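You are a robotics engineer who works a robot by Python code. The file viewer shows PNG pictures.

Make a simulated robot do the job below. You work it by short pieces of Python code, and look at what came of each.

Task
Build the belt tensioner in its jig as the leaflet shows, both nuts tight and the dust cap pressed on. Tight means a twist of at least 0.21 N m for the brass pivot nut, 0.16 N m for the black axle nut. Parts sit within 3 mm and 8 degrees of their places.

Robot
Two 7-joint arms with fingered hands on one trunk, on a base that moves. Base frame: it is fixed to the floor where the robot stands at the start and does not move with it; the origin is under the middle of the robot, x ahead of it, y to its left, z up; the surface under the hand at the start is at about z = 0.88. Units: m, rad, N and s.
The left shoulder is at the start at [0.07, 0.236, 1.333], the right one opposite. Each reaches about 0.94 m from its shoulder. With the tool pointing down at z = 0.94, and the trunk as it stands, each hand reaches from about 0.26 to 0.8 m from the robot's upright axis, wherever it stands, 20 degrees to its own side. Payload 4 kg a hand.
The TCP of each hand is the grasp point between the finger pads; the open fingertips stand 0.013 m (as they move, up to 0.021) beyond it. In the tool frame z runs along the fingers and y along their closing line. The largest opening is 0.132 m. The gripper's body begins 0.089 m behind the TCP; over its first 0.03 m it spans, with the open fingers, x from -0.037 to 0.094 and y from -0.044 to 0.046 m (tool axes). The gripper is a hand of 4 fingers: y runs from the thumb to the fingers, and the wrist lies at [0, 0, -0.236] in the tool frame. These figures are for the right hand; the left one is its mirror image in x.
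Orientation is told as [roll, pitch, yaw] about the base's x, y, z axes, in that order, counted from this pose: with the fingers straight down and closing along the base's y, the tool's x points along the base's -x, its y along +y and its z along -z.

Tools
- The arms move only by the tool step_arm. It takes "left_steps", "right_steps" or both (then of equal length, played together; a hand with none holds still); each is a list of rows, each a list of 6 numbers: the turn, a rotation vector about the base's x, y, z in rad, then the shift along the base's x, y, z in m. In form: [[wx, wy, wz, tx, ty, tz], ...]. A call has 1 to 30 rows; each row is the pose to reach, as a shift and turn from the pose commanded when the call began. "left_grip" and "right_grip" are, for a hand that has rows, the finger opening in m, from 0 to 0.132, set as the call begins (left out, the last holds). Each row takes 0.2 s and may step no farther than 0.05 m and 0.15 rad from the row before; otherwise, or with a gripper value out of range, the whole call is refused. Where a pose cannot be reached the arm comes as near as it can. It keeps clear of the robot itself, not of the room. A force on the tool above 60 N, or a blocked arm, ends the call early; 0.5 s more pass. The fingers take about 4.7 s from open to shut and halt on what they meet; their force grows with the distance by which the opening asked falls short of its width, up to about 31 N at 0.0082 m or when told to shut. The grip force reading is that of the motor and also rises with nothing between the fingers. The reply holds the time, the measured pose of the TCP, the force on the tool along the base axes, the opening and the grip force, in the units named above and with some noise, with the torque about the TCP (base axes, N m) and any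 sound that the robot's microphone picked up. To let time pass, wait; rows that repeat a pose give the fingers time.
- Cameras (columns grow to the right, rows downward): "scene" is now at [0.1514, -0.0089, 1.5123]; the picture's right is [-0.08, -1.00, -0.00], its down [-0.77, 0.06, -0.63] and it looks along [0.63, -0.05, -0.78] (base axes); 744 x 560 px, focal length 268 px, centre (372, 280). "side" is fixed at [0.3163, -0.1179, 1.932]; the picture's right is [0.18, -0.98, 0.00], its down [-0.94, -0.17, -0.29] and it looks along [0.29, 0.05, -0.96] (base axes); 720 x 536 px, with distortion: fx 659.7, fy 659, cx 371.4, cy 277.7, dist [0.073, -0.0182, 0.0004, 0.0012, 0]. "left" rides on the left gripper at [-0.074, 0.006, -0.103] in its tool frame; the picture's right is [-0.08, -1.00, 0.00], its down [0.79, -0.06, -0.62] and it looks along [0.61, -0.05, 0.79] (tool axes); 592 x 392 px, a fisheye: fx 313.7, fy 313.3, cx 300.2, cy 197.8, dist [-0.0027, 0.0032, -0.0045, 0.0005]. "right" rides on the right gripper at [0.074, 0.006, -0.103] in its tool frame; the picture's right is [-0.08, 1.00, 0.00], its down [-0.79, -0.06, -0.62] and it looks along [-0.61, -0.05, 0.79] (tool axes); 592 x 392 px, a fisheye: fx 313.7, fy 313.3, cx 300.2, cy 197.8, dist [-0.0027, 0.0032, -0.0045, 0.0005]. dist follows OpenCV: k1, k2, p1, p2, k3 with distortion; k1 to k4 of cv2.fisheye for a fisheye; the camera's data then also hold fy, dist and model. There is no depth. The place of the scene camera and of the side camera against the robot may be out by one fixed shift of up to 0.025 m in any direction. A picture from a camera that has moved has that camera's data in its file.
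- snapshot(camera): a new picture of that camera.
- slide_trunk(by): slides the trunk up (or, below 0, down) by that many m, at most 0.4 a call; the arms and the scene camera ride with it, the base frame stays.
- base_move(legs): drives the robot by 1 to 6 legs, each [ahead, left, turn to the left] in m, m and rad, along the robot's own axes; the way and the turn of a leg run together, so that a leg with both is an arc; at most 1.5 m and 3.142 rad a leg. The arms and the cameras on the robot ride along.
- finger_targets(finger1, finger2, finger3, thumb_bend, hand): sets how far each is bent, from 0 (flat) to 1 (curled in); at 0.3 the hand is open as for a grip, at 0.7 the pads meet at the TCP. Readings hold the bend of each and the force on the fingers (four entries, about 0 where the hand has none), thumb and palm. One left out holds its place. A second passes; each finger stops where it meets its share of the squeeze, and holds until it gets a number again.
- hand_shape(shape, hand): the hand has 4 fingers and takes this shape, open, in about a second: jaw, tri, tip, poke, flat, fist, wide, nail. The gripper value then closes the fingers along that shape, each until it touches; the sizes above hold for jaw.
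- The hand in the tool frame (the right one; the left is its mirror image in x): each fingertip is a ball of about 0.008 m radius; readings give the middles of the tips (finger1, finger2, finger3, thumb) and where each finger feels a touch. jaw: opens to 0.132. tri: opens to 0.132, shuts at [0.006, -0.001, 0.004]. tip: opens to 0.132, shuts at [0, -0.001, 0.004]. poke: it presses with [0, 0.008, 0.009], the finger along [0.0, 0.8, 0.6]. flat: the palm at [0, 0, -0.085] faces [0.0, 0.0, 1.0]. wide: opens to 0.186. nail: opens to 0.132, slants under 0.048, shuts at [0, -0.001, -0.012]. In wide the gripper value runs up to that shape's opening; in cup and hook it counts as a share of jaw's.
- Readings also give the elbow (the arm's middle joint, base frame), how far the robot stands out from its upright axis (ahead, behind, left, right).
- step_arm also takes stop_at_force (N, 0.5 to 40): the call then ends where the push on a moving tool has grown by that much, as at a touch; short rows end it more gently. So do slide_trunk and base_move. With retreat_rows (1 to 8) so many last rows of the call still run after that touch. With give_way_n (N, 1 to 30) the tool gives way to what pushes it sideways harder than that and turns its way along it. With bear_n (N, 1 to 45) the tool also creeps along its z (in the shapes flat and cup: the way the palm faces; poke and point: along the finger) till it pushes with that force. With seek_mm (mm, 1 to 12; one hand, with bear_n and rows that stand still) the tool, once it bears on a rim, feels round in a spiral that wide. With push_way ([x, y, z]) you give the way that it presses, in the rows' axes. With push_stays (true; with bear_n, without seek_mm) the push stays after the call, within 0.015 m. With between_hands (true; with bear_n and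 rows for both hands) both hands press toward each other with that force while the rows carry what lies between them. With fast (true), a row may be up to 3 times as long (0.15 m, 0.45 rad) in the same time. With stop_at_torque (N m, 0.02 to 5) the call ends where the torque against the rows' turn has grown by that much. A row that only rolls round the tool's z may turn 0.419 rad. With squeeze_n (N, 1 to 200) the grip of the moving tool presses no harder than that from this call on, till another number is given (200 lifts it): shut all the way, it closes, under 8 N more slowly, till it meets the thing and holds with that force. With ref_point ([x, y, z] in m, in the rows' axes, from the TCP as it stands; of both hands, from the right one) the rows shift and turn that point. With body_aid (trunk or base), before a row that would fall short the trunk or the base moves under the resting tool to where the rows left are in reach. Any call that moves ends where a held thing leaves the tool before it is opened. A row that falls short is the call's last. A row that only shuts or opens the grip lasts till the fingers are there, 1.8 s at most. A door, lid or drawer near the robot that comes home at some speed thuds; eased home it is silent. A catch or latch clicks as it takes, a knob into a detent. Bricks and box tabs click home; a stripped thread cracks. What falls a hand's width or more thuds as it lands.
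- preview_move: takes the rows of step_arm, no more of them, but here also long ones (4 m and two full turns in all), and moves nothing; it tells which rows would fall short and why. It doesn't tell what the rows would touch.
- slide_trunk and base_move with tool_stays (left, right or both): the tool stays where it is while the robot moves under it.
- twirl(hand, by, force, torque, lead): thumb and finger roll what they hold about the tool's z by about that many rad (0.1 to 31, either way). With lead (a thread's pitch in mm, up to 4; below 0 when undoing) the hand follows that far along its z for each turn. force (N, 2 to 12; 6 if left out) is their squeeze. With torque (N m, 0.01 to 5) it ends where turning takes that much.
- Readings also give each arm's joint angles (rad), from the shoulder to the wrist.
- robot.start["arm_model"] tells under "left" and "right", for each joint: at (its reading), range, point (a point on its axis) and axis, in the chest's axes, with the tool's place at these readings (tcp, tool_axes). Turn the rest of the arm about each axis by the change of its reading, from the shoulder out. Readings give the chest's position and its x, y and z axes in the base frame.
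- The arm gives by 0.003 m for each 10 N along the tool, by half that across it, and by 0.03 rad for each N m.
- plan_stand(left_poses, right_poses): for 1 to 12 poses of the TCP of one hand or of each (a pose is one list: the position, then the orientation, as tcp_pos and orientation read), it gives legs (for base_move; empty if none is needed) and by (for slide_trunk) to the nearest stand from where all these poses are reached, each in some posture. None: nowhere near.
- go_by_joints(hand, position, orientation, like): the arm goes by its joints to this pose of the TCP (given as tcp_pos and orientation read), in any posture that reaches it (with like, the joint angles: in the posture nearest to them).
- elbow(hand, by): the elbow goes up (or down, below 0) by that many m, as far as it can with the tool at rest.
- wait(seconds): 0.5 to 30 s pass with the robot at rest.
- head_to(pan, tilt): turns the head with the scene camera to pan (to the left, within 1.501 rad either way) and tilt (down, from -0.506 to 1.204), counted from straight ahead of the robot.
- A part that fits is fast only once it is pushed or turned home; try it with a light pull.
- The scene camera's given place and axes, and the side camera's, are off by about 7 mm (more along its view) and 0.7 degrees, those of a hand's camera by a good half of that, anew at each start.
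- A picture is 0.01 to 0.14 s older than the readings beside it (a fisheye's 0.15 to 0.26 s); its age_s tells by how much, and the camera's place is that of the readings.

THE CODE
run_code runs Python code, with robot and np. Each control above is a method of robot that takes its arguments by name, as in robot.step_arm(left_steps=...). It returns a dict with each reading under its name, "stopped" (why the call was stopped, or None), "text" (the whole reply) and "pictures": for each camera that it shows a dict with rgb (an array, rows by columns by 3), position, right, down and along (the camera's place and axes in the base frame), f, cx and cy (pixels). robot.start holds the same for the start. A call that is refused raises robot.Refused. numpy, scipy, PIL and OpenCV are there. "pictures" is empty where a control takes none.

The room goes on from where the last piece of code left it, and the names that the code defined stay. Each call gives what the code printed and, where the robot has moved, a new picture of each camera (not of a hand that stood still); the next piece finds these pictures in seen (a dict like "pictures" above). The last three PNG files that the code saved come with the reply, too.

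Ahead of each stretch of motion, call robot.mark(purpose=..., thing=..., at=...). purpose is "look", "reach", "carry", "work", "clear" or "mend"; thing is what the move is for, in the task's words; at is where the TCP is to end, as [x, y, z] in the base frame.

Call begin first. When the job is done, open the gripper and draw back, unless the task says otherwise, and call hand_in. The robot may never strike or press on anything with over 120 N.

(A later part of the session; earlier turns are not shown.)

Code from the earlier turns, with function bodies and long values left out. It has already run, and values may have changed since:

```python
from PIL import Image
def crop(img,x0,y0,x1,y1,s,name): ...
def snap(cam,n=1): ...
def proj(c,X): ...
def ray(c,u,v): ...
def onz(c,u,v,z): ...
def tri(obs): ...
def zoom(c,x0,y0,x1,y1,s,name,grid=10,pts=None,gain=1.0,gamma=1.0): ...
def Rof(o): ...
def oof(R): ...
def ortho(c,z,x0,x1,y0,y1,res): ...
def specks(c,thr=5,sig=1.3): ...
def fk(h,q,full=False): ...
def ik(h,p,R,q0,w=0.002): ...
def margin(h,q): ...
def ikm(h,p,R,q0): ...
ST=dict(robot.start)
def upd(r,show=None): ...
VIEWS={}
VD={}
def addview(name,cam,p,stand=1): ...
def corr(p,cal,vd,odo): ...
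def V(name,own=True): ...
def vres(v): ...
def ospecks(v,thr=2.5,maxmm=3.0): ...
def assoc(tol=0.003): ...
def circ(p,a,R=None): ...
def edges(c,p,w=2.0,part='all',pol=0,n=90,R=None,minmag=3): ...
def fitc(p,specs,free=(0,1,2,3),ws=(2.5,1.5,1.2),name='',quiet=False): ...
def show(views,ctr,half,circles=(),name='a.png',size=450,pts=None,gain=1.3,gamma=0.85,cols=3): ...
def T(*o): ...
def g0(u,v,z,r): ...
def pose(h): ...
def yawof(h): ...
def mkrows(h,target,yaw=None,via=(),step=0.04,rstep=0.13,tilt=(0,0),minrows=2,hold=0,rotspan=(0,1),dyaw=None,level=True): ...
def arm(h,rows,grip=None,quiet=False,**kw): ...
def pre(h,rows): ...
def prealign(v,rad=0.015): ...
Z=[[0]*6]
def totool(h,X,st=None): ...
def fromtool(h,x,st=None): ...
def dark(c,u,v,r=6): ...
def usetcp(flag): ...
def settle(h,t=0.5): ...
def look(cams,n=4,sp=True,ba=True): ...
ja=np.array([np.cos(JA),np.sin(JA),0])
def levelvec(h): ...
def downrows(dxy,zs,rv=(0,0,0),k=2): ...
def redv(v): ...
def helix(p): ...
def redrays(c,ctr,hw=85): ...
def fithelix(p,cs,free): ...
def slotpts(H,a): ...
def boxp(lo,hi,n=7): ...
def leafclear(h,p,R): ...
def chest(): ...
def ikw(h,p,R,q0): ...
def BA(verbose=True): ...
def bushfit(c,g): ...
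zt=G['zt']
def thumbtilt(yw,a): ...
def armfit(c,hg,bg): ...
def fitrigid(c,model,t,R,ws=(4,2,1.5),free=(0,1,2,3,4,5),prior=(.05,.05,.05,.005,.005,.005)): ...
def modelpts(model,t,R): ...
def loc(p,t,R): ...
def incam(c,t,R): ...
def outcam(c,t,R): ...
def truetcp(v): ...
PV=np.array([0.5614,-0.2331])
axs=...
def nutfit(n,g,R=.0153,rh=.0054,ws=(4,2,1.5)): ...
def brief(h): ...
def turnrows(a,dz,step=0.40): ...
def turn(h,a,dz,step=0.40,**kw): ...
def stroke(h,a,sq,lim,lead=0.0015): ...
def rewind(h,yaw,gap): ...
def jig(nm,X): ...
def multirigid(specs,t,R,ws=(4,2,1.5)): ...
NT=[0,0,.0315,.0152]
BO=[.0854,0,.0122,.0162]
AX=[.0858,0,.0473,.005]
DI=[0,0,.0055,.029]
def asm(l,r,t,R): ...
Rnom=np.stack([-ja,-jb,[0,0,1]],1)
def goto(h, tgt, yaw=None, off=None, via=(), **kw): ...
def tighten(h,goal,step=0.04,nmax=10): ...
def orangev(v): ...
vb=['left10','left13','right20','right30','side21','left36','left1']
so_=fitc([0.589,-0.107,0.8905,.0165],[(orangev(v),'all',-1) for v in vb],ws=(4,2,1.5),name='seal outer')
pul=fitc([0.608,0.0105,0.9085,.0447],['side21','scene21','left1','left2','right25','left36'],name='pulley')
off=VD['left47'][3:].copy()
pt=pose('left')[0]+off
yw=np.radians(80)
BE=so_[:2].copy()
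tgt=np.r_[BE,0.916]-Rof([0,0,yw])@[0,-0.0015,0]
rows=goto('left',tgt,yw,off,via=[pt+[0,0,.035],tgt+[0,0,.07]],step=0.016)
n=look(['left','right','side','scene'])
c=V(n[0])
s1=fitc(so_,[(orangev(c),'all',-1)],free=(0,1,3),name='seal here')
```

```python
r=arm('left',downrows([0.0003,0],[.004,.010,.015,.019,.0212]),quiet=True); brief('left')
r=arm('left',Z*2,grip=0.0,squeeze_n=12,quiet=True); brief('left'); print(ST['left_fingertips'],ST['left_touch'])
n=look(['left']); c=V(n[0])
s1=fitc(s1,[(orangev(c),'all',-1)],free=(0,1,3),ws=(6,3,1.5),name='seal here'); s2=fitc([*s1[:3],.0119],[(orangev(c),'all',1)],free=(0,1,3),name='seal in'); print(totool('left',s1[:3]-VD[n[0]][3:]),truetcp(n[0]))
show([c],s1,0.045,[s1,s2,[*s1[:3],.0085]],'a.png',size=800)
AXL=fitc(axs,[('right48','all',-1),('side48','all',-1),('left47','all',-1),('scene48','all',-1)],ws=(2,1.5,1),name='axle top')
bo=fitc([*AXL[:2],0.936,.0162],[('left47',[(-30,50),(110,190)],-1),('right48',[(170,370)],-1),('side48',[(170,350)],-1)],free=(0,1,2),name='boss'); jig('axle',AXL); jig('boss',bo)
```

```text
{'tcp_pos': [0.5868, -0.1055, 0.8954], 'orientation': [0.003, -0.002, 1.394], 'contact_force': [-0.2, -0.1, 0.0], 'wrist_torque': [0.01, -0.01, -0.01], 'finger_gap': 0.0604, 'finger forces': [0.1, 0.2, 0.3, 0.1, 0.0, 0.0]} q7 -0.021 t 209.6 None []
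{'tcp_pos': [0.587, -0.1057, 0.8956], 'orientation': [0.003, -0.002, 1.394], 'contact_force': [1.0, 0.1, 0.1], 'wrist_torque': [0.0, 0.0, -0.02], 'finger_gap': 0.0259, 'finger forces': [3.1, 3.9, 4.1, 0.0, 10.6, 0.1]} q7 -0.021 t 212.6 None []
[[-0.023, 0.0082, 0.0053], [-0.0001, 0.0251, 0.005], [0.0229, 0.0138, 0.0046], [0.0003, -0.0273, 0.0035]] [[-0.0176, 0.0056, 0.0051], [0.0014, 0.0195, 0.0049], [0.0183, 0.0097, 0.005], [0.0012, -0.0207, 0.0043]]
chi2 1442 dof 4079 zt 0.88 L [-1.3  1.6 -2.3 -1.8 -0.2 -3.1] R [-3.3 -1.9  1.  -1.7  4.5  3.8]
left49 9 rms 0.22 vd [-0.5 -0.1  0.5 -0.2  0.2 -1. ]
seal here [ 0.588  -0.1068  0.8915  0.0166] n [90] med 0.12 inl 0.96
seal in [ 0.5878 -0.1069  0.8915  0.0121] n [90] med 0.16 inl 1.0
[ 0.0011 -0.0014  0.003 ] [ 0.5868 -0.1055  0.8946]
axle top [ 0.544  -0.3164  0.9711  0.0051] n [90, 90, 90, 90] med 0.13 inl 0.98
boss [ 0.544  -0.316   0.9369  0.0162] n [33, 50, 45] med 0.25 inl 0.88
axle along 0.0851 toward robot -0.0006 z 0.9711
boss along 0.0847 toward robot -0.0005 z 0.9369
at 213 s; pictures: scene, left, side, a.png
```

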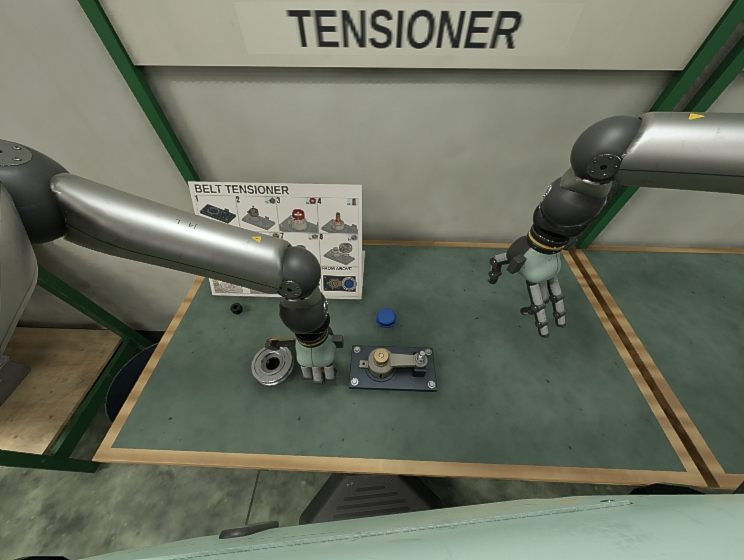

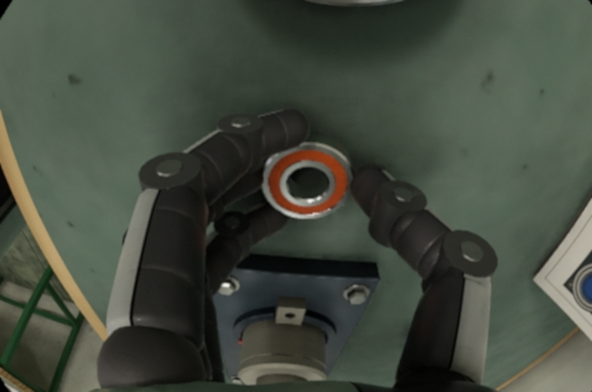

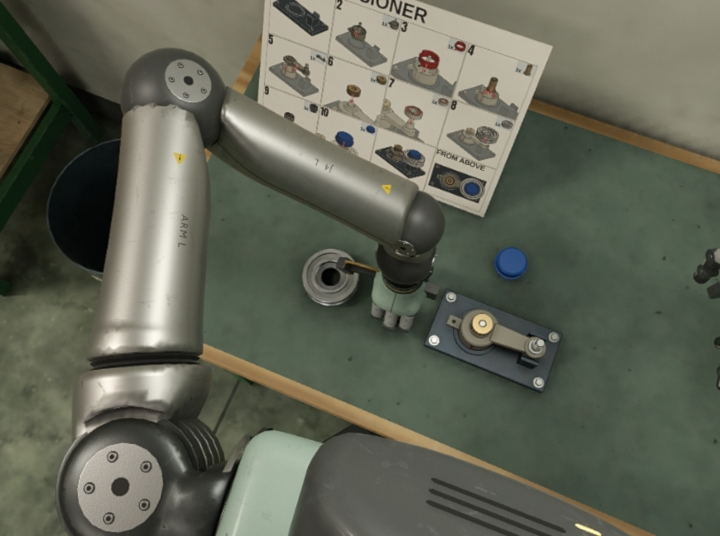

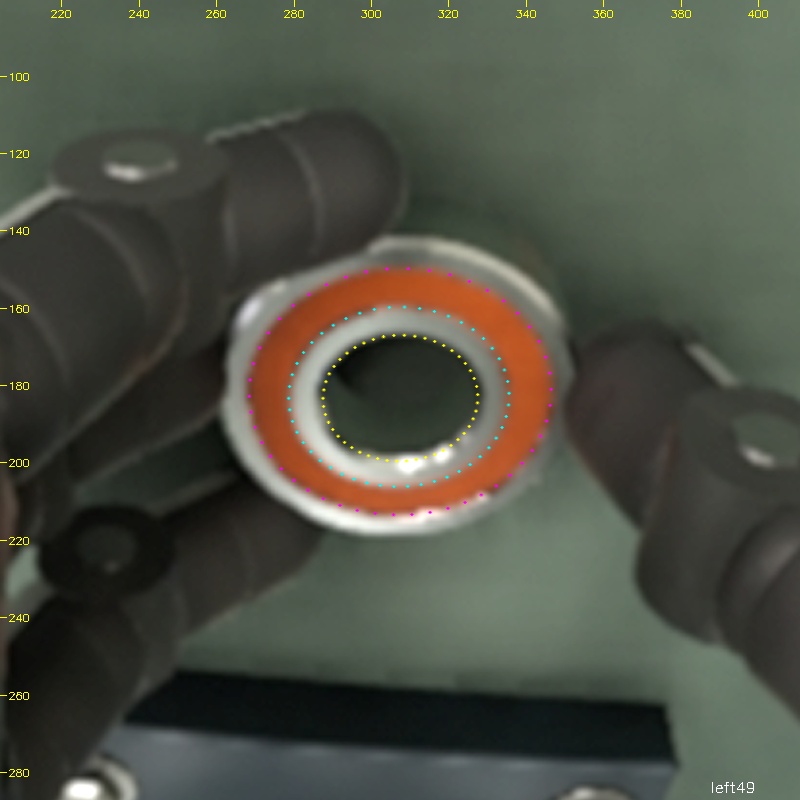

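```python
print(ST['text'])
ims={c:robot.snapshot(camera=c) for c in ['scene','side','left','right']}
for c in ims:
    p=ims[c]
    p=p['pictures'][c] if 'pictures' in p else p
    ims[c]=p
Image.fromarray(ims['side']['rgb']).save('a.png')
Image.fromarray(ims['scene']['rgb']).save('b.png')
Image.fromarray(np.hstack([ims['left']['rgb'],ims['right']['rgb']])).save('c.png')
import os; print(os.getcwd(), sorted(os.listdir('.')))
```

```text
time_s: 212.6
left_tcp_pos: [0.587, -0.1057, 0.8956]
left_orientation: [0.003, -0.002, 1.394]
left_contact_force: [1.0, 0.1, 0.1]
left_mean force: [-0.17, -0.06, 0.57]
left_wrist_torque: [0.0, 0.0, -0.02]
left_finger_gap: 0.0259
left_gripper_force: 12.2
left_shape: jaw
left_bend: [0.7, 0.6, 0.67, 0.59]
left_finger forces: [3.1, 3.9, 4.1, 0.0, 10.6, 0.1]
left_fingertips: [[-0.023, 0.0082, 0.0053], [-0.0001, 0.0251, 0.005], [0.0229, 0.0138, 0.0046], [0.0003, -0.0273, 0.0035]]
left_touch: [[-0.0176, 0.0056, 0.0051], [0.0014, 0.0195, 0.0049], [0.0183, 0.0097, 0.005], [0.0012, -0.0207, 0.0043]]
left_joint angles: [1.674, 0.351, -2.121, 2.049, -1.066, -0.141, -0.021]
left_elbow: [0.6224, 0.1378, 1.3489]
right_tcp_pos: [0.6192, -0.5251, 1.028]
right_orientation: [0.005, -0.005, 1.886]
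right_contact_force: [0.1, -0.5, 0.1]
right_mean force: [0.12, -0.01, 0.11]
right_wrist_torque: [0.0, -0.01, -0.03]
right_finger_gap: 0.0738
right_gripper_force: 0.0
right_shape: tip
right_bend: [0.01, 0.48, 0.01, 0.48]
right_finger forces: [0.0, 0.0, 0.0, 0.0, 0.0, 0.1]
right_fingertips: [[0.0234, 0.1029, -0.0132], [0.0002, 0.045, 0.0049], [-0.0226, 0.1022, -0.0124], [-0.0004, -0.0475, 0.0028]]
right_joint angles: [2.072, 1.019, -2.182, 2.023, -1.302, 0.157, -1.03]
right_elbow: [0.3967, -0.6954, 1.4133]
left joints allow a turn about the tool's z of: [3.142, -3.142]
trunk travel left (down, up): [-0.811, 0.129]
robot x, y, heading: [0.1872, -0.1556, -0.089]
stands out: [0.538, 0.288, 0.402, 0.601]
chest position: [0.1914, -0.156, 1.3302]
chest axes: [[0.996, -0.0887, -0.0036], [0.0887, 0.9961, 0.001], [0.0035, -0.0013, 1.0]]
head pan, tilt: [-0.082, 0.887]
/workdir/runs/start0 ['.link', '.mark', '.new', '.shown', 'a.png', 'b.png', 'c.png', 'now.json', 'pics', 'printed.txt']
at 213 s; pictures: a.png, b.png, c.png
```

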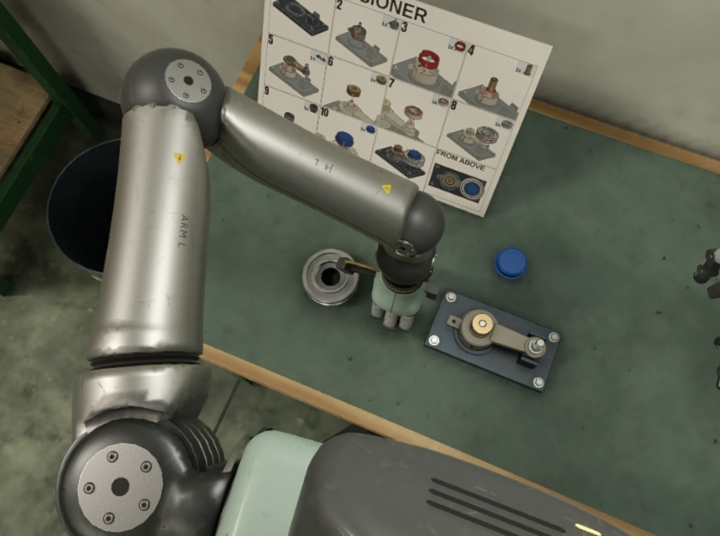

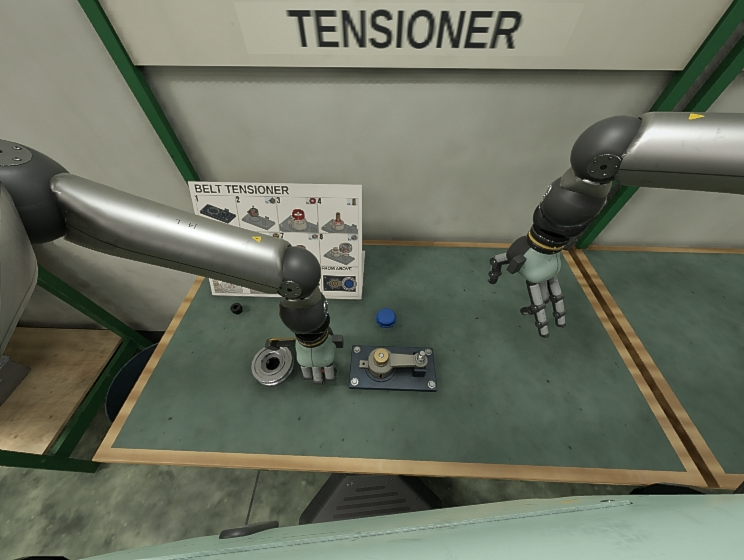

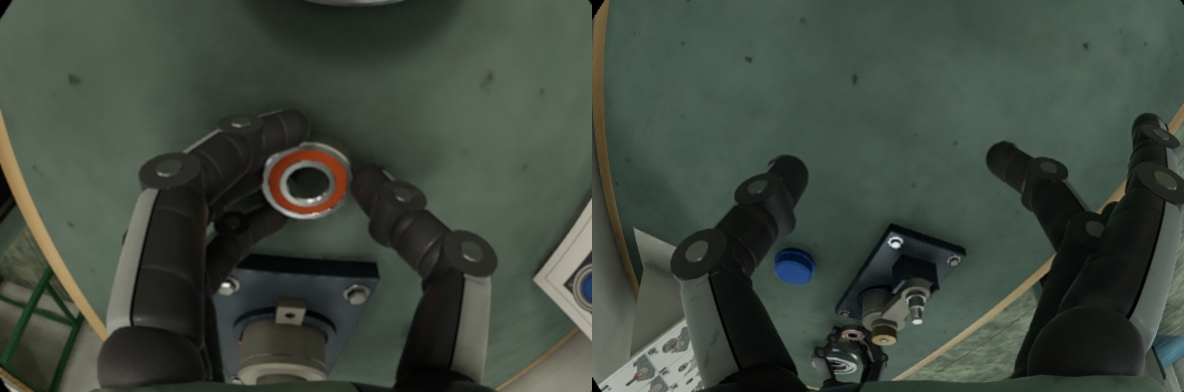

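```python
print([k for k in VIEWS])
k=[k for k in VIEWS if k.startswith('side')][0]
zoom(VIEWS[k],250,0,560,220,4,'a.png',grid=0)
print(NT,AX,BO,DI)
print(AXL,PV,s1,VD['left49'])
```

```text
['scene0', 'side0', 'left0', 'right0', 'scene1', 'side1', 'left1', 'right1', 'left2', 'left3', 'left4', 'left5', 'left6', 'side6', 'scene6', 'right7', 'left8', 'left9', 'left10', 'left11', 'left12', 'left13', 'right14', 'left14', 'side14', 'scene14', 'right15', 'right16', 'right17', 'right18', 'right19', 'scene19', 'right20', 'right21', 'side21', 'scene21', 'right22', 'scene22', 'right23', 'right24', 'right25', 'scene25', 'side25', 'right26', 'scene26', 'side26', 'right27', 'side28', 'scene28', 'right29', 'side29', 'right30', 'side30', 'scene30', 'left31', 'right31', 'side31', 'scene31', 'left32', 'left33', 'right33', 'left34', 'right34', 'left35', 'right35', 'left36', 'right36', 'left37', 'right37', 'left38', 'right38', 'side39', 'scene39', 'left39', 'right39', 'left40', 'right40', 'side40', 'scene40', 'left41', 'right41', 'scene41', 'left42', 'right42', 'left43', 'right43', 'left44', 'right44', 'left45', 'left46', 'left47', 'right47', 'left48', 'right48', 'side48', 'scene48', 'left49']
[0, 0, 0.0315, 0.0152] [0.0858, 0, 0.0473, 0.005] [0.0854, 0, 0.0122, 0.0162] [0, 0, 0.0055, 0.029]
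[ 0.544  -0.3164  0.9711  0.0051] [ 0.5614 -0.2331] [ 0.588  -0.1068  0.8915  0.0166] [-0.0005 -0.0001  0.0005 -0.0002  0.0002 -0.001 ]
at 213 s; pictures: a.png
```

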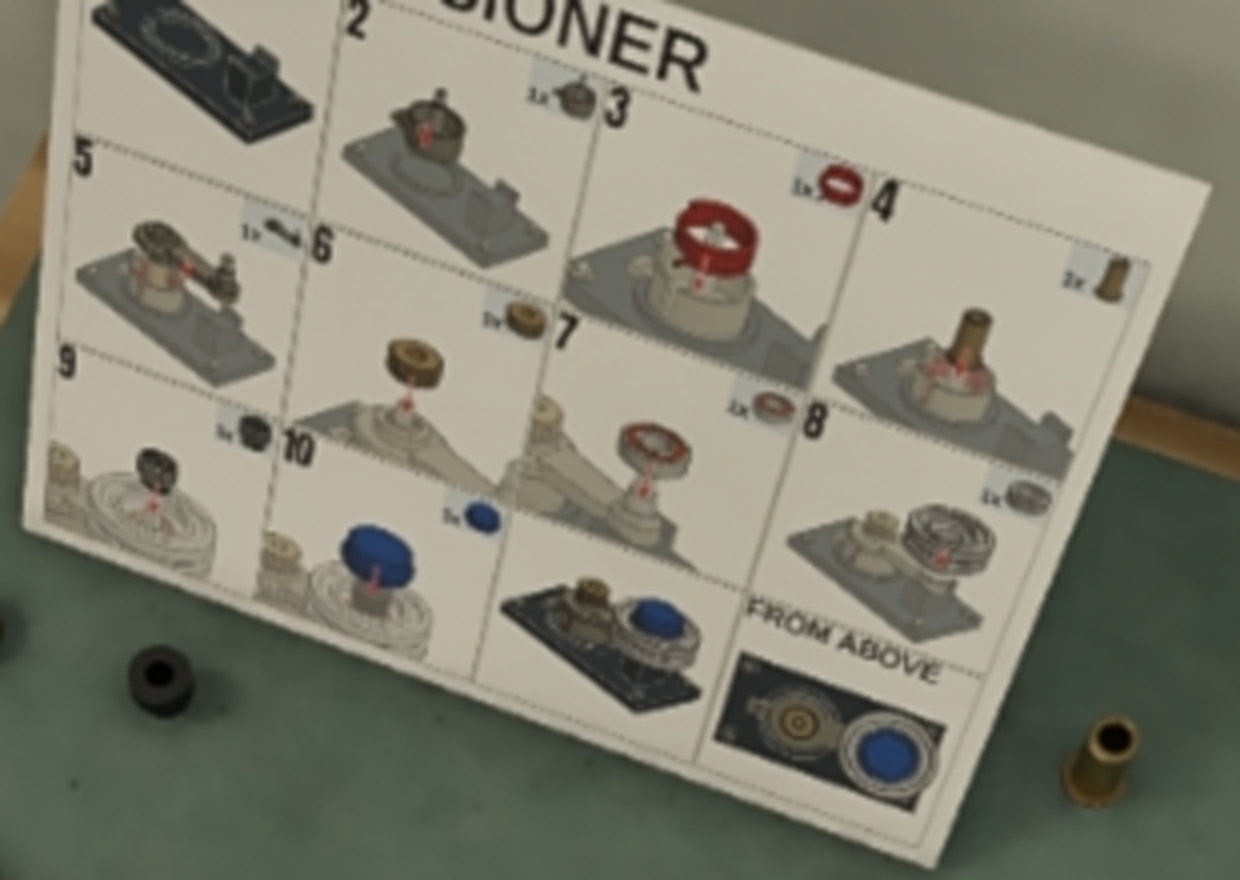

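```python
off=VD['left49'][3:]
d=s1[:2]-truetcp('left49')[:2]
tgt=np.r_[AXL[:2]-d,0.9935]
robot.mark(purpose='carry',thing='bearing',at=[float(tgt[0]),float(tgt[1]),0.9566])
rows=goto('left',tgt,1.394,off,via=[[0.5868,-0.1055,1.03],[tgt[0],tgt[1]+0.005,1.035]])
P=pose('left')[0]+np.array(rows)[:,3:]; print(P)
r=pre('left',rows)
bear_cam=incam(V('left49'),s1[:3],np.eye(3))
if 'short' not in r['text'] or 'none' in r['text'].lower():
    arm('left',rows); settle('left'); n=look(['left','right'])
    t,R=outcam(V(n[0]),*bear_cam); print('bearing pred',t,R[:,2],truetcp(n[0]))
    show(n,np.r_[AXL[:2],0.975],0.04,[np.r_[t,0.0167],np.r_[t,0.012],AXL],'a.png',size=650)
```

```text
[[ 0.587  -0.1059  0.9072]
 [ 0.5865 -0.108   0.9331]
 [ 0.5848 -0.116   0.9682]
 [ 0.5812 -0.1328  0.9998]
 [ 0.5753 -0.1601  1.0224]
 [ 0.5681 -0.1938  1.0325]
 [ 0.5605 -0.2291  1.0336]
 [ 0.553  -0.2643  1.0305]
 [ 0.5461 -0.2978  1.0195]
 [ 0.5433 -0.3131  1.0029]
 [ 0.5431 -0.3153  0.9945]]
11 rows: every row is in reach
left fingertips at the last pose, as now bent (base frame): [[0.539, -0.292, 0.988], [0.518, -0.312, 0.988], [0.525, -0.336, 0.988], [0.569, -0.321, 0.989]]
time_s: 215.2 | left_tcp_pos: [0.5428, -0.3172, 0.9931] | left_orientation: [-0.005, 0.005, 1.395] | left_contact_force: [-0.4, 0.2, -0.8] | left_wrist_torque: [0.01, -0.04, 0.0] | left_finger_gap: 0.0257 | left_gripper_force: 12.3 | left_shape: jaw | left_bend: [0.7, 0.6, 0.67, 0.59] | left_finger forces: [2.9, 4.4, 4.5, 0.0, 10.7, 0.1] | left_fingertips: [[-0.023, 0.0082, 0.0053], [-0.0001, 0.0251, 0.005], [0.0229, 0.0138, 0.0046], [0.0003, -0.0273, 0.0035]] | left_touch: [[-0.0167, 0.005, 0.0044], [0.0012, 0.0187, 0.0055], [0.0179, 0.0101, 0.0053], [0.0006, -0.0221, 0.0041]] | left_joint angles: [1.827, -0.195, -1.871, 1.747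, -1.18, 0.18, 0.284] | left joints allow a turn about the tool's z of: [2.618, -2.793] | robot x, y, heading: [0.1872, -0.1556, -0.089] | chest position: [0.1926, -0.1569, 1.3311]
settle [0.5428, -0.3172, 0.9931] [0.5425, -0.3175, 0.9934] [-0.005, 0.005, 1.395] [-0.005, 0.007, 1.395] F [0.14, -0.25, -0.77] [-0.4, -0.1, -1.0]
chi2 1478 dof 4155 zt 0.88 L [-1.2  1.5 -2.4 -1.8 -0.2 -3.1] R [-3.3 -1.9  1.  -1.8  4.5  3.8]
left50 13 rms 0.26 vd [ 1.2  1.   0.1 -0.4  0.4  0.4]
right50 25 rms 0.14 vd [-0.   0.2  0.3  0.  -0.1 -0.7]
bearing pred [ 0.5432 -0.3185  0.9908] [-0.0052  0.0084  1.    ] [ 0.5421 -0.3171  0.9938]
at 216 s; pictures: scene, left, side, a.png
```

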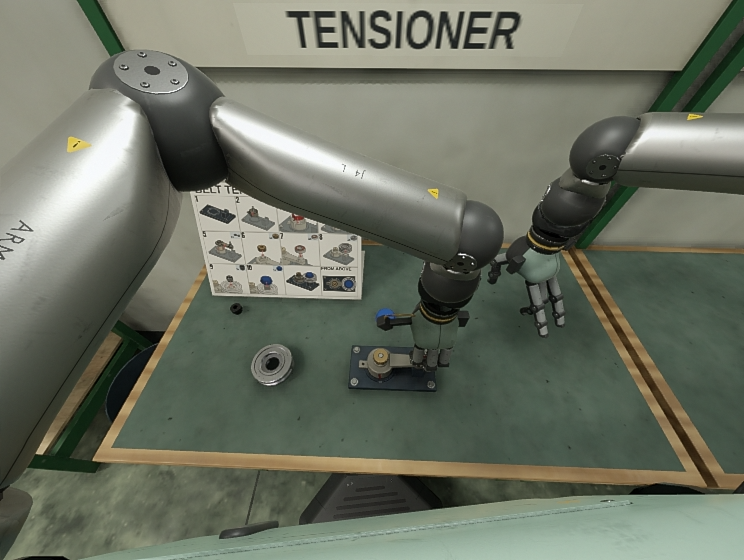

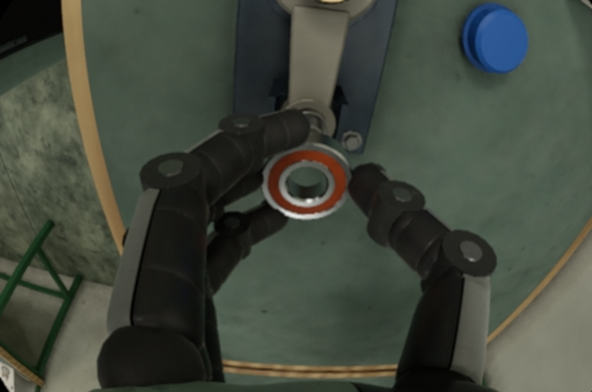

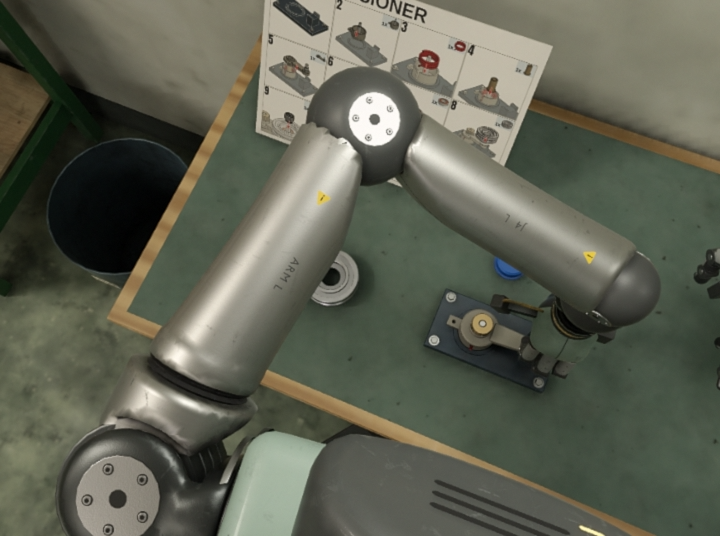

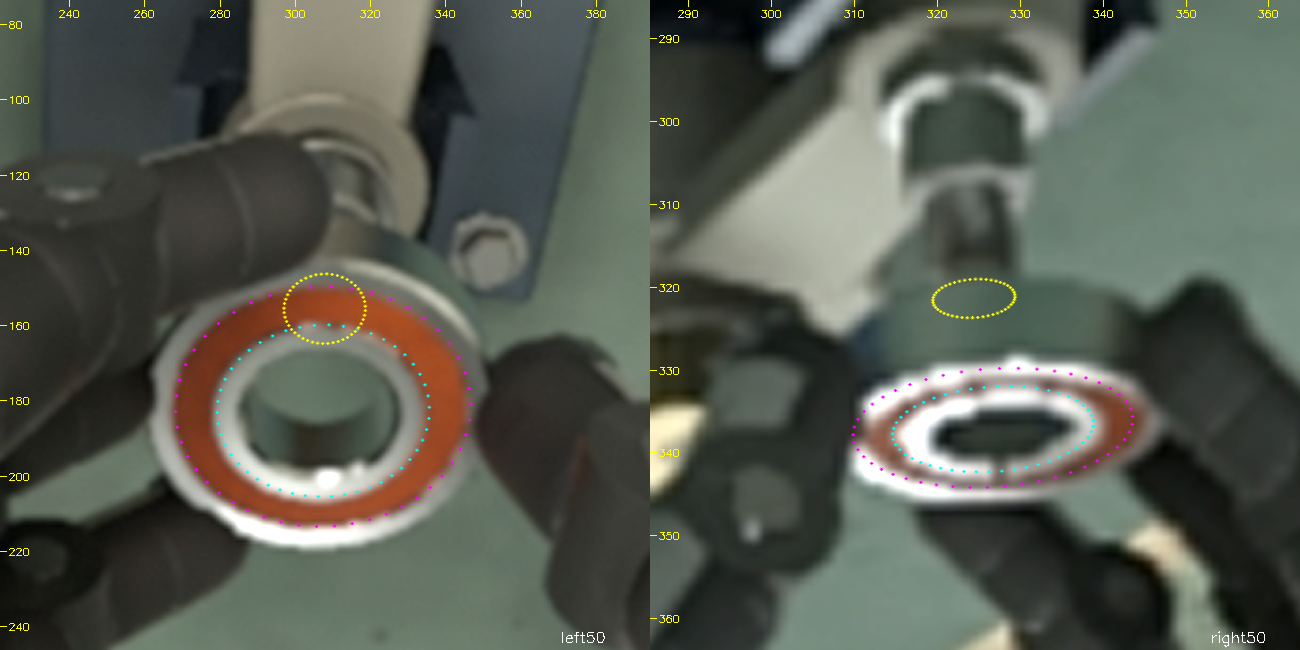

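```python
o=[orangev(v) for v in n]
b=fitc(np.r_[t,0.0166],[(o[0],'all',-1),(o[1],'all',-1)],free=(0,1,2),name='seal outer')
b2=fitc(np.r_[t,0.012],[(o[0],'all',1),(o[1],'all',1)],free=(0,1,2),name='seal inner')
bl=fitc(np.r_[t,0.0166],[(o[0],'all',-1)],free=(0,1,3),name='seal outer L')
tb,Rb=fitrigid(o[0],[(np.array([0,0,0,0.0166]),'all',-1),(np.array([0,0,0,0.012]),'all',1)],t,R)
bo=fitc([*AXL[:2],0.936,0.0162],[(n[0],[(-30,130)],-1),(n[1],[(180,350)],-1)],free=(0,1),name='boss')
co=fitc([*AXL[:2],0.942,0.0115],[(n[0],[(0,100)],-1),(n[1],[(150,360)],-1)],free=(0,1,2,3),name='collar')
se=fitc([*AXL[:2],0.9535,0.0083],[(n[0],[(0,100)],-1),(n[1],[(180,350)],-1)],free=(0,1,2,3),name='seat')
show(n,np.r_[AXL[:2],0.965],0.04,[b,bo,co,se],'a.png',size=650)
```

```text
seal outer [ 0.5429 -0.3183  0.9911  0.0166] n [90, 87] med 0.22 inl 0.79
seal inner [ 0.5427 -0.3189  0.9911  0.012 ] n [74, 90] med 0.26 inl 0.7
seal outer L [ 0.5429 -0.3185  0.9908  0.0166] n [90] med 0.12 inl 0.99
rigid [ 0.5428 -0.3183  0.9911] axis [-0.0121  0.0028  0.9999] yaw 0.03 med 0.17 [90, 86]
boss [ 0.5444 -0.3168  0.936   0.0162] n [33, 28] med 0.24 inl 0.69
collar [ 0.5441 -0.316   0.9436  0.0112] n [18, 50] med 0.13 inl 0.91
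seat [ 0.5441 -0.3155  0.9556  0.0084] n [13, 41] med 0.16 inl 0.87
at 216 s; pictures: a.png
```

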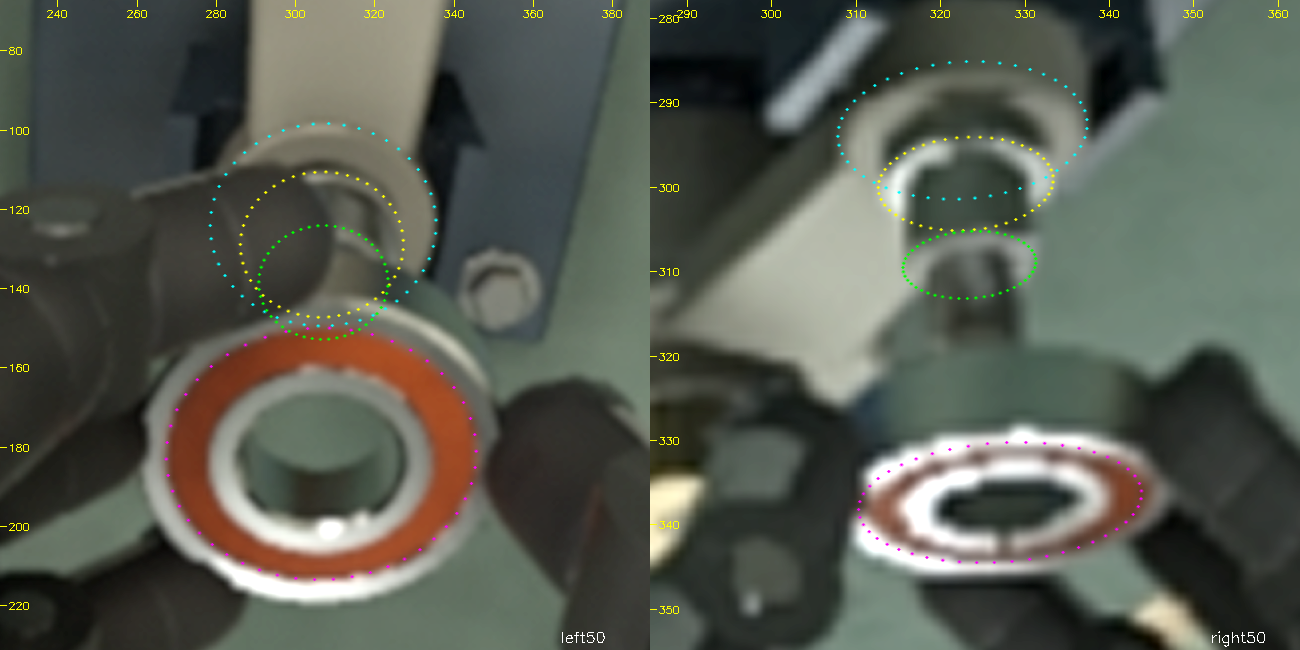

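```python
print(levelvec('left'))
bear_cam=incam(V(n[0]),np.array([0.5429,-0.3184,0.9909]),R)
arm('left',downrows([0.0012,0.0021],[0.002,0.004,0.008,0.012,0.016,0.020,0.021],rv=(0.006,0.007,0)),stop_at_force=3,quiet=True); brief('left')
settle('left'); n=look(['left','right'])
t,R=outcam(V(n[0]),*bear_cam); print('bearing pred',t,R[:,2],truetcp(n[0]))
o=[orangev(v) for v in n]
b=fitc(np.r_[t,0.0166],[(o[0],'all',-1),(o[1],'all',-1)],free=(0,1,2),name='seal outer')
a=fitc(AXL,[(n[0],'all',-1),(n[1],'all',-1)],free=(0,1,2),name='axle tip')
show(n,np.r_[AXL[:2],0.965],0.035,[b,a],'a.png',size=650)
```

```text
[ 0.0078  0.0037 -0.    ]
{'tcp_pos': [0.5435, -0.3146, 0.9707], 'orientation': [0.009, 0.003, 1.396], 'contact_force': [-0.4, -0.1, 0.0], 'wrist_torque': [0.01, 0.02, 0.0], 'finger_gap': 0.0257, 'finger forces': [3.1, 4.4, 4.4, 0.0, 10.6, 0.0]} q7 0.265 t 217.4 None []
settle [0.5435, -0.3146, 0.9707] [0.5436, -0.3147, 0.9708] [0.009, 0.003, 1.396] [0.009, 0.003, 1.396] F [0.37, -0.33, -0.69] [0.6, 0.1, -0.6]
chi2 1505 dof 4227 zt 0.88 L [-1.2  1.6 -2.4 -1.8 -0.2 -3.1] R [-3.3 -1.8  0.9 -1.8  4.5  3.8]
left51 9 rms 0.18 vd [-0.8 -1.3 -0.5 -0.3  0.6  1. ]
right51 27 rms 0.14 vd [-0.1  0.3  0.2  0.2 -0.  -0.6]
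bearing pred [ 0.5441 -0.3154  0.969 ] [0.0055 0.0041 1.    ] [ 0.5433 -0.3141  0.9718]
seal outer [ 0.5441 -0.3154  0.969   0.0166] n [90, 90] med 0.18 inl 0.87
axle tip [ 0.5443 -0.3166  0.9709  0.0051] n [85, 83] med 0.2 inl 0.87
at 218 s; pictures: scene, left, side, a.png
```

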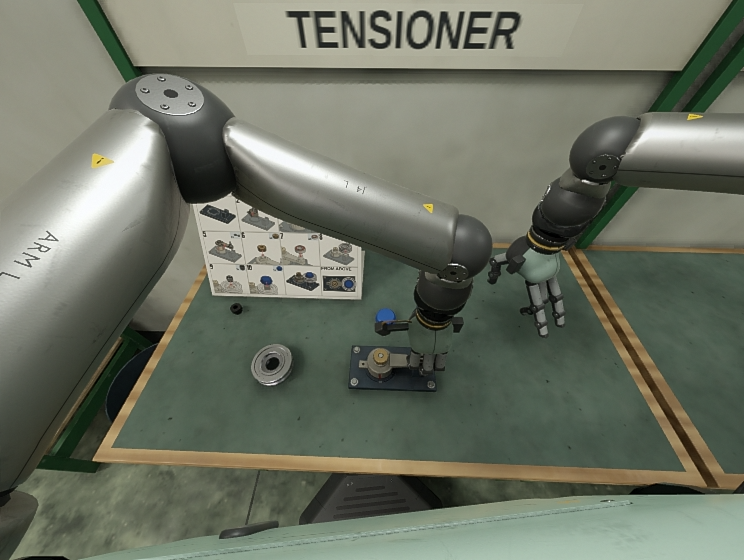

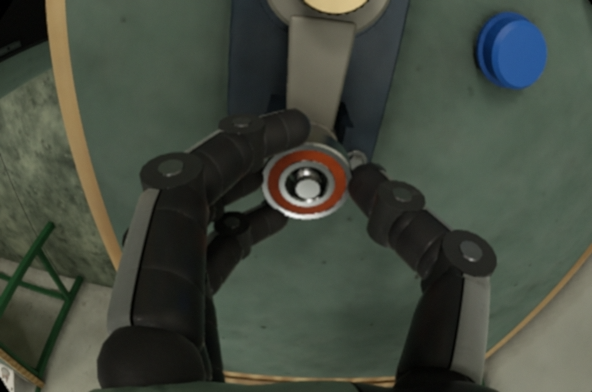

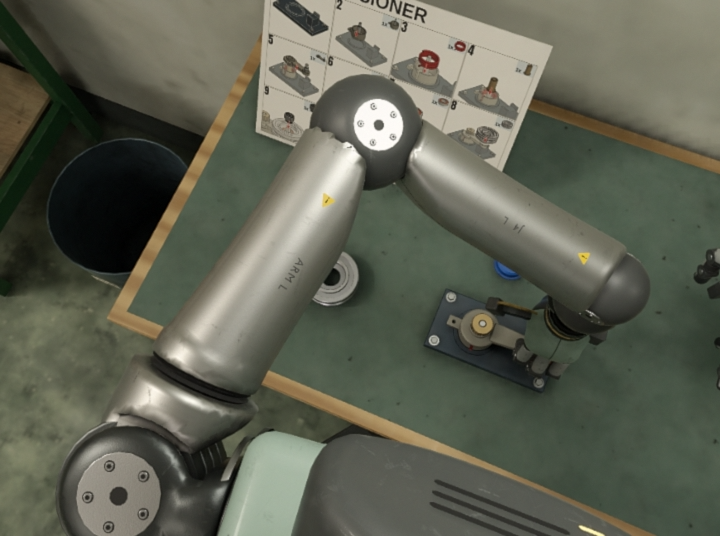

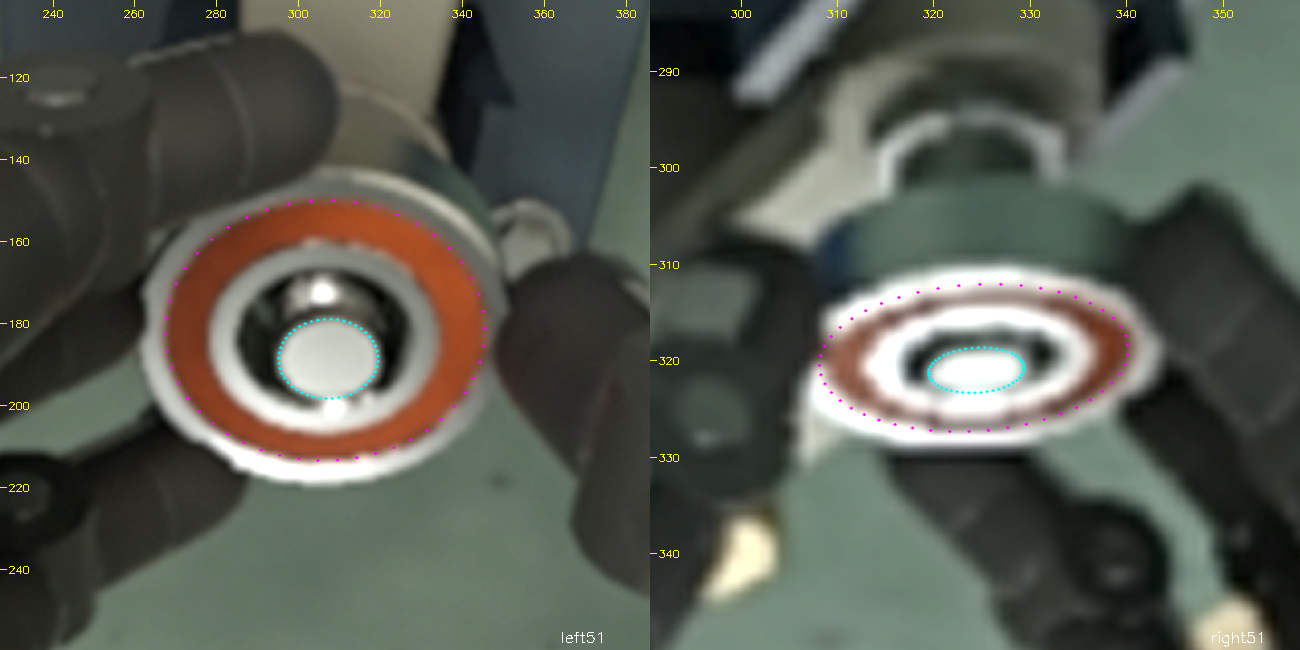

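```python
arm('left',downrows([0.0001,-0.0011],[0.0003,0.001,0.0025,0.004,0.006,0.008,0.010,0.012,0.0135,0.015,0.0165,0.018],rv=(0.002,-0.002,0),k=1),stop_at_force=4,quiet=True); brief('left')
def bchk():
    global n,t,R,b,a
    settle('left'); n=look(['left','right'])
    t,R=outcam(V(n[0]),*bear_cam); print('bearing pred',t,R[:,2],truetcp(n[0]))
    o=[orangev(v) for v in n]
    b=fitc(np.r_[t,0.0166],[(o[0],'all',-1),(o[1],'all',-1)],free=(0,1,2),name='seal outer')
    a=fitc(AXL,[(n[0],'all',-1),(n[1],'all',-1)],free=(0,1,2),name='axle tip')
    show(n,np.r_[AXL[:2],0.955],0.035,[b,a,co],'a.png',size=650)
bchk()
```

```text
{'tcp_pos': [0.5443, -0.3142, 0.9584], 'orientation': [0.009, 0.003, 1.396], 'contact_force': [-0.7, 1.2, 0.7], 'wrist_torque': [0.05, 0.01, 0.0], 'finger_gap': 0.0256, 'finger forces': [3.2, 4.6, 4.9, 0.1, 10.7, 0.0]} q7 0.255 t 220.8 stopped in row 12 (left hand): the force on the tool changed by as much as was asked; the commanded pose now lies on the row's line, as far along as the tool got []
settle [0.5443, -0.3142, 0.9584] [0.5443, -0.3142, 0.9584] [0.009, 0.003, 1.396] [0.009, 0.003, 1.396] F [-1.15, 0.27, 0.71] [-0.7, 0.9, 0.7]
chi2 1537 dof 4307 zt 0.88 L [-1.3  1.7 -2.2 -1.8 -0.1 -3.1] R [-3.3 -1.8  1.  -1.8  4.5  3.9]
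left52 11 rms 0.17 vd [-0.5 -1.6 -0.6 -0.2 -0.8  0.3]
right52 26 rms 0.13 vd [-0.2  0.2  0.3  0.2 -0.1 -0.7]
bearing pred [ 0.5449 -0.3162  0.9558] [0.0051 0.0038 1.    ] [ 0.5441 -0.315   0.9587]
seal outer [ 0.5448 -0.3164  0.9558  0.0166] n [82, 81] med 0.17 inl 0.9
axle tip [ 0.5444 -0.3164  0.9712  0.0051] n [62, 90] med 0.17 inl 0.93
at 221 s; pictures: scene, left, side, a.png
```

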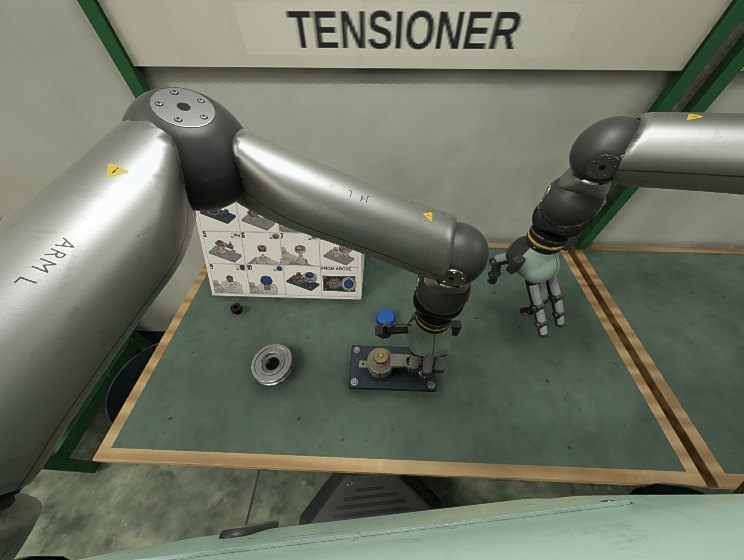

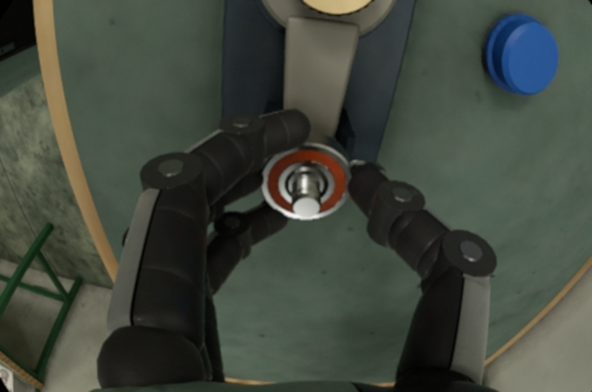

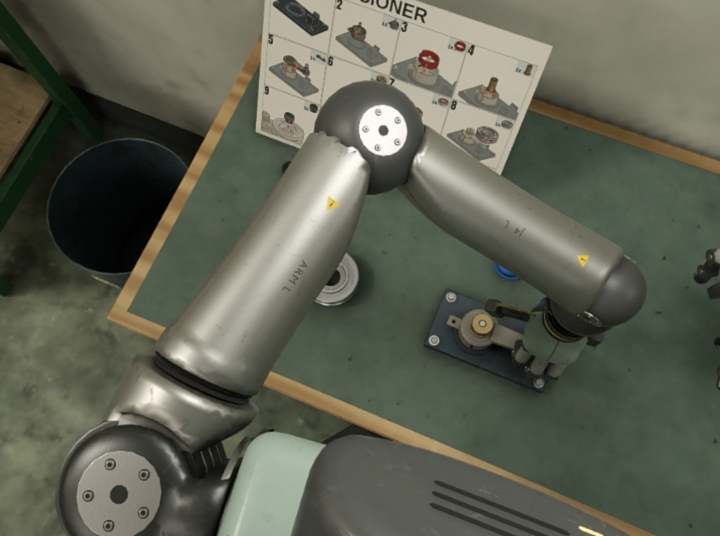

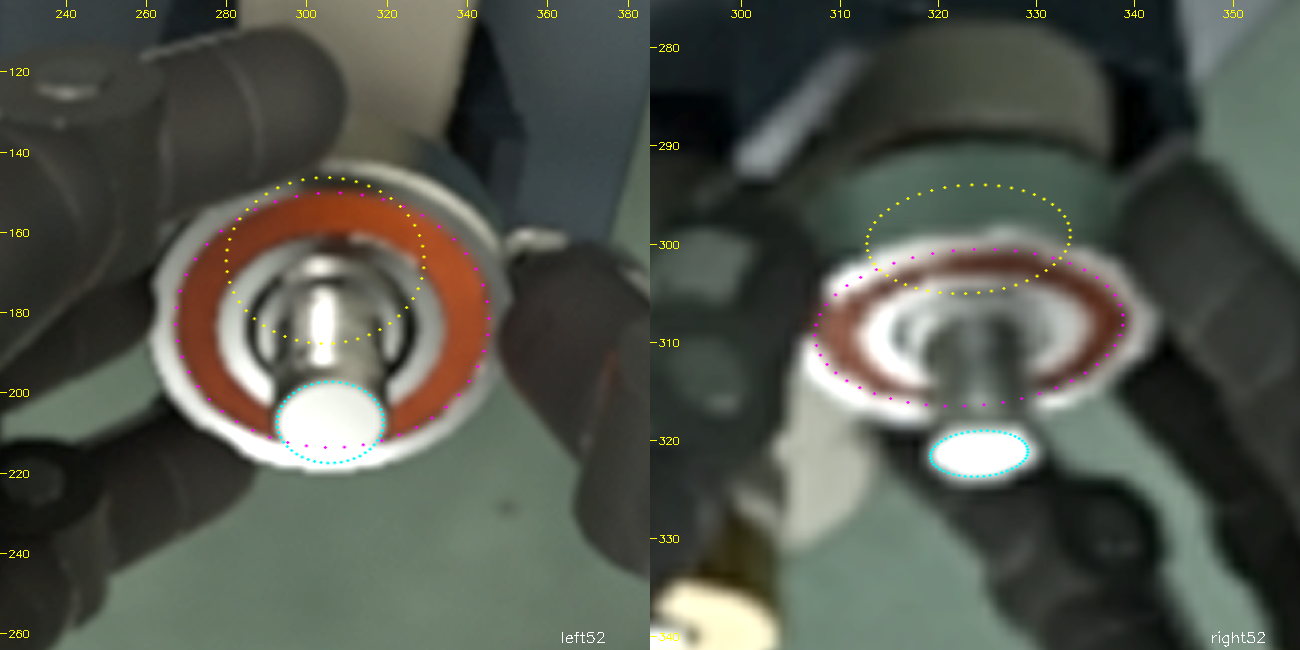

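```python
se=fitc([*a[:2],0.9556,0.0078],[(n[0],[(-40,40),(130,210)],-1)],free=(2,3),ws=(1.5,1.2),name='seat top')
AXL=np.array([0.5443,-0.3164,0.9711,0.0051]); BZ=0.9563
print(pul)
good=[]
for v in VIEWS:
    if v in VD:
        c=V(v); X=np.r_[pul[:2],0.895]; d=X-c['position']
        if d@c['along']>0.05:
            uv=proj(c,X)[0]
            if 30<uv[0]<c['rgb'].shape[1]-30 and 30<uv[1]<c['rgb'].shape[0]-30: good.append((round(float(np.linalg.norm(d)),3),v,round(float(np.degrees(np.arcsin(-d[2]/np.linalg.norm(d)))))))
good.sort(); print(good)
show([g[1] for g in good[:9]],np.r_[pul[:2],0.895],0.06,[],'a.png',size=450)
```

```text
seat top [ 0.5444 -0.3164  0.9565  0.0076] n [40] med 0.1 inl 0.95
[0.608  0.0102 0.909  0.0448]
[(0.242, 'left3', 28), (0.282, 'left8', 23), (0.283, 'left9', 23), (0.29, 'left2', 42), (0.3, 'left6', 29), (0.338, 'left38', 30), (0.338, 'left40', 30), (0.339, 'left39', 30), (0.362, 'right20', 21), (0.363, 'left37', 28), (0.367, 'left36', 28), (0.387, 'left1', 64), (0.39, 'right19', 30), (0.391, 'right30', 22), (0.393, 'right29', 24), (0.397, 'right27', 24), (0.399, 'right26', 25), (0.408, 'right25', 27), (0.441, 'right16', 14), (0.441, 'right17', 14), (0.442, 'right18', 14), (0.457, 'right15', 18), (0.551, 'right14', 28), (0.574, 'right0', 46), (0.646, 'right31', 21), (0.646, 'right37', 21), (0.646, 'right38', 21), (0.646, 'right39', 21), (0.647, 'right33', 21), (0.647, 'right34', 21), (0.647, 'right35', 21), (0.647, 'right36', 21), (0.647, 'right40', 21), (0.647, 'right41', 21), (0.647, 'right42', 21), (0.647, 'right43', 21), (0.647, 'right44', 21), (0.647, 'right47', 21), (0.647, 'right48', 21), (0.647, 'right50', 21), (0.647, 'right51', 21), (0.647, 'right52', 21), (0.688, 'scene14', 62), (0.688, 'scene19', 62), (0.688, 'scene21', 62),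 (0.689, 'scene22', 62), (0.689, 'scene25', 62), (0.689, 'scene26', 62), (0.689, 'scene28', 62), (0.689, 'scene30', 62), (0.689, 'scene48', 61), (0.69, 'scene1', 62), (0.69, 'scene6', 62), (0.691, 'scene31', 62), (0.691, 'scene39', 62), (0.691, 'scene40', 62), (0.691, 'scene41', 61), (0.762, 'scene0', 53), (1.068, 'side0', 73), (1.068, 'side1', 73), (1.068, 'side14', 73), (1.068, 'side21', 73), (1.068, 'side25', 73), (1.068, 'side26', 73), (1.068, 'side28', 73), (1.068, 'side29', 73), (1.068, 'side30', 73), (1.068, 'side31', 73), (1.068, 'side39', 73), (1.068, 'side40', 73), (1.068, 'side48', 73), (1.068, 'side6', 73)]
at 221 s; pictures: a.png
```

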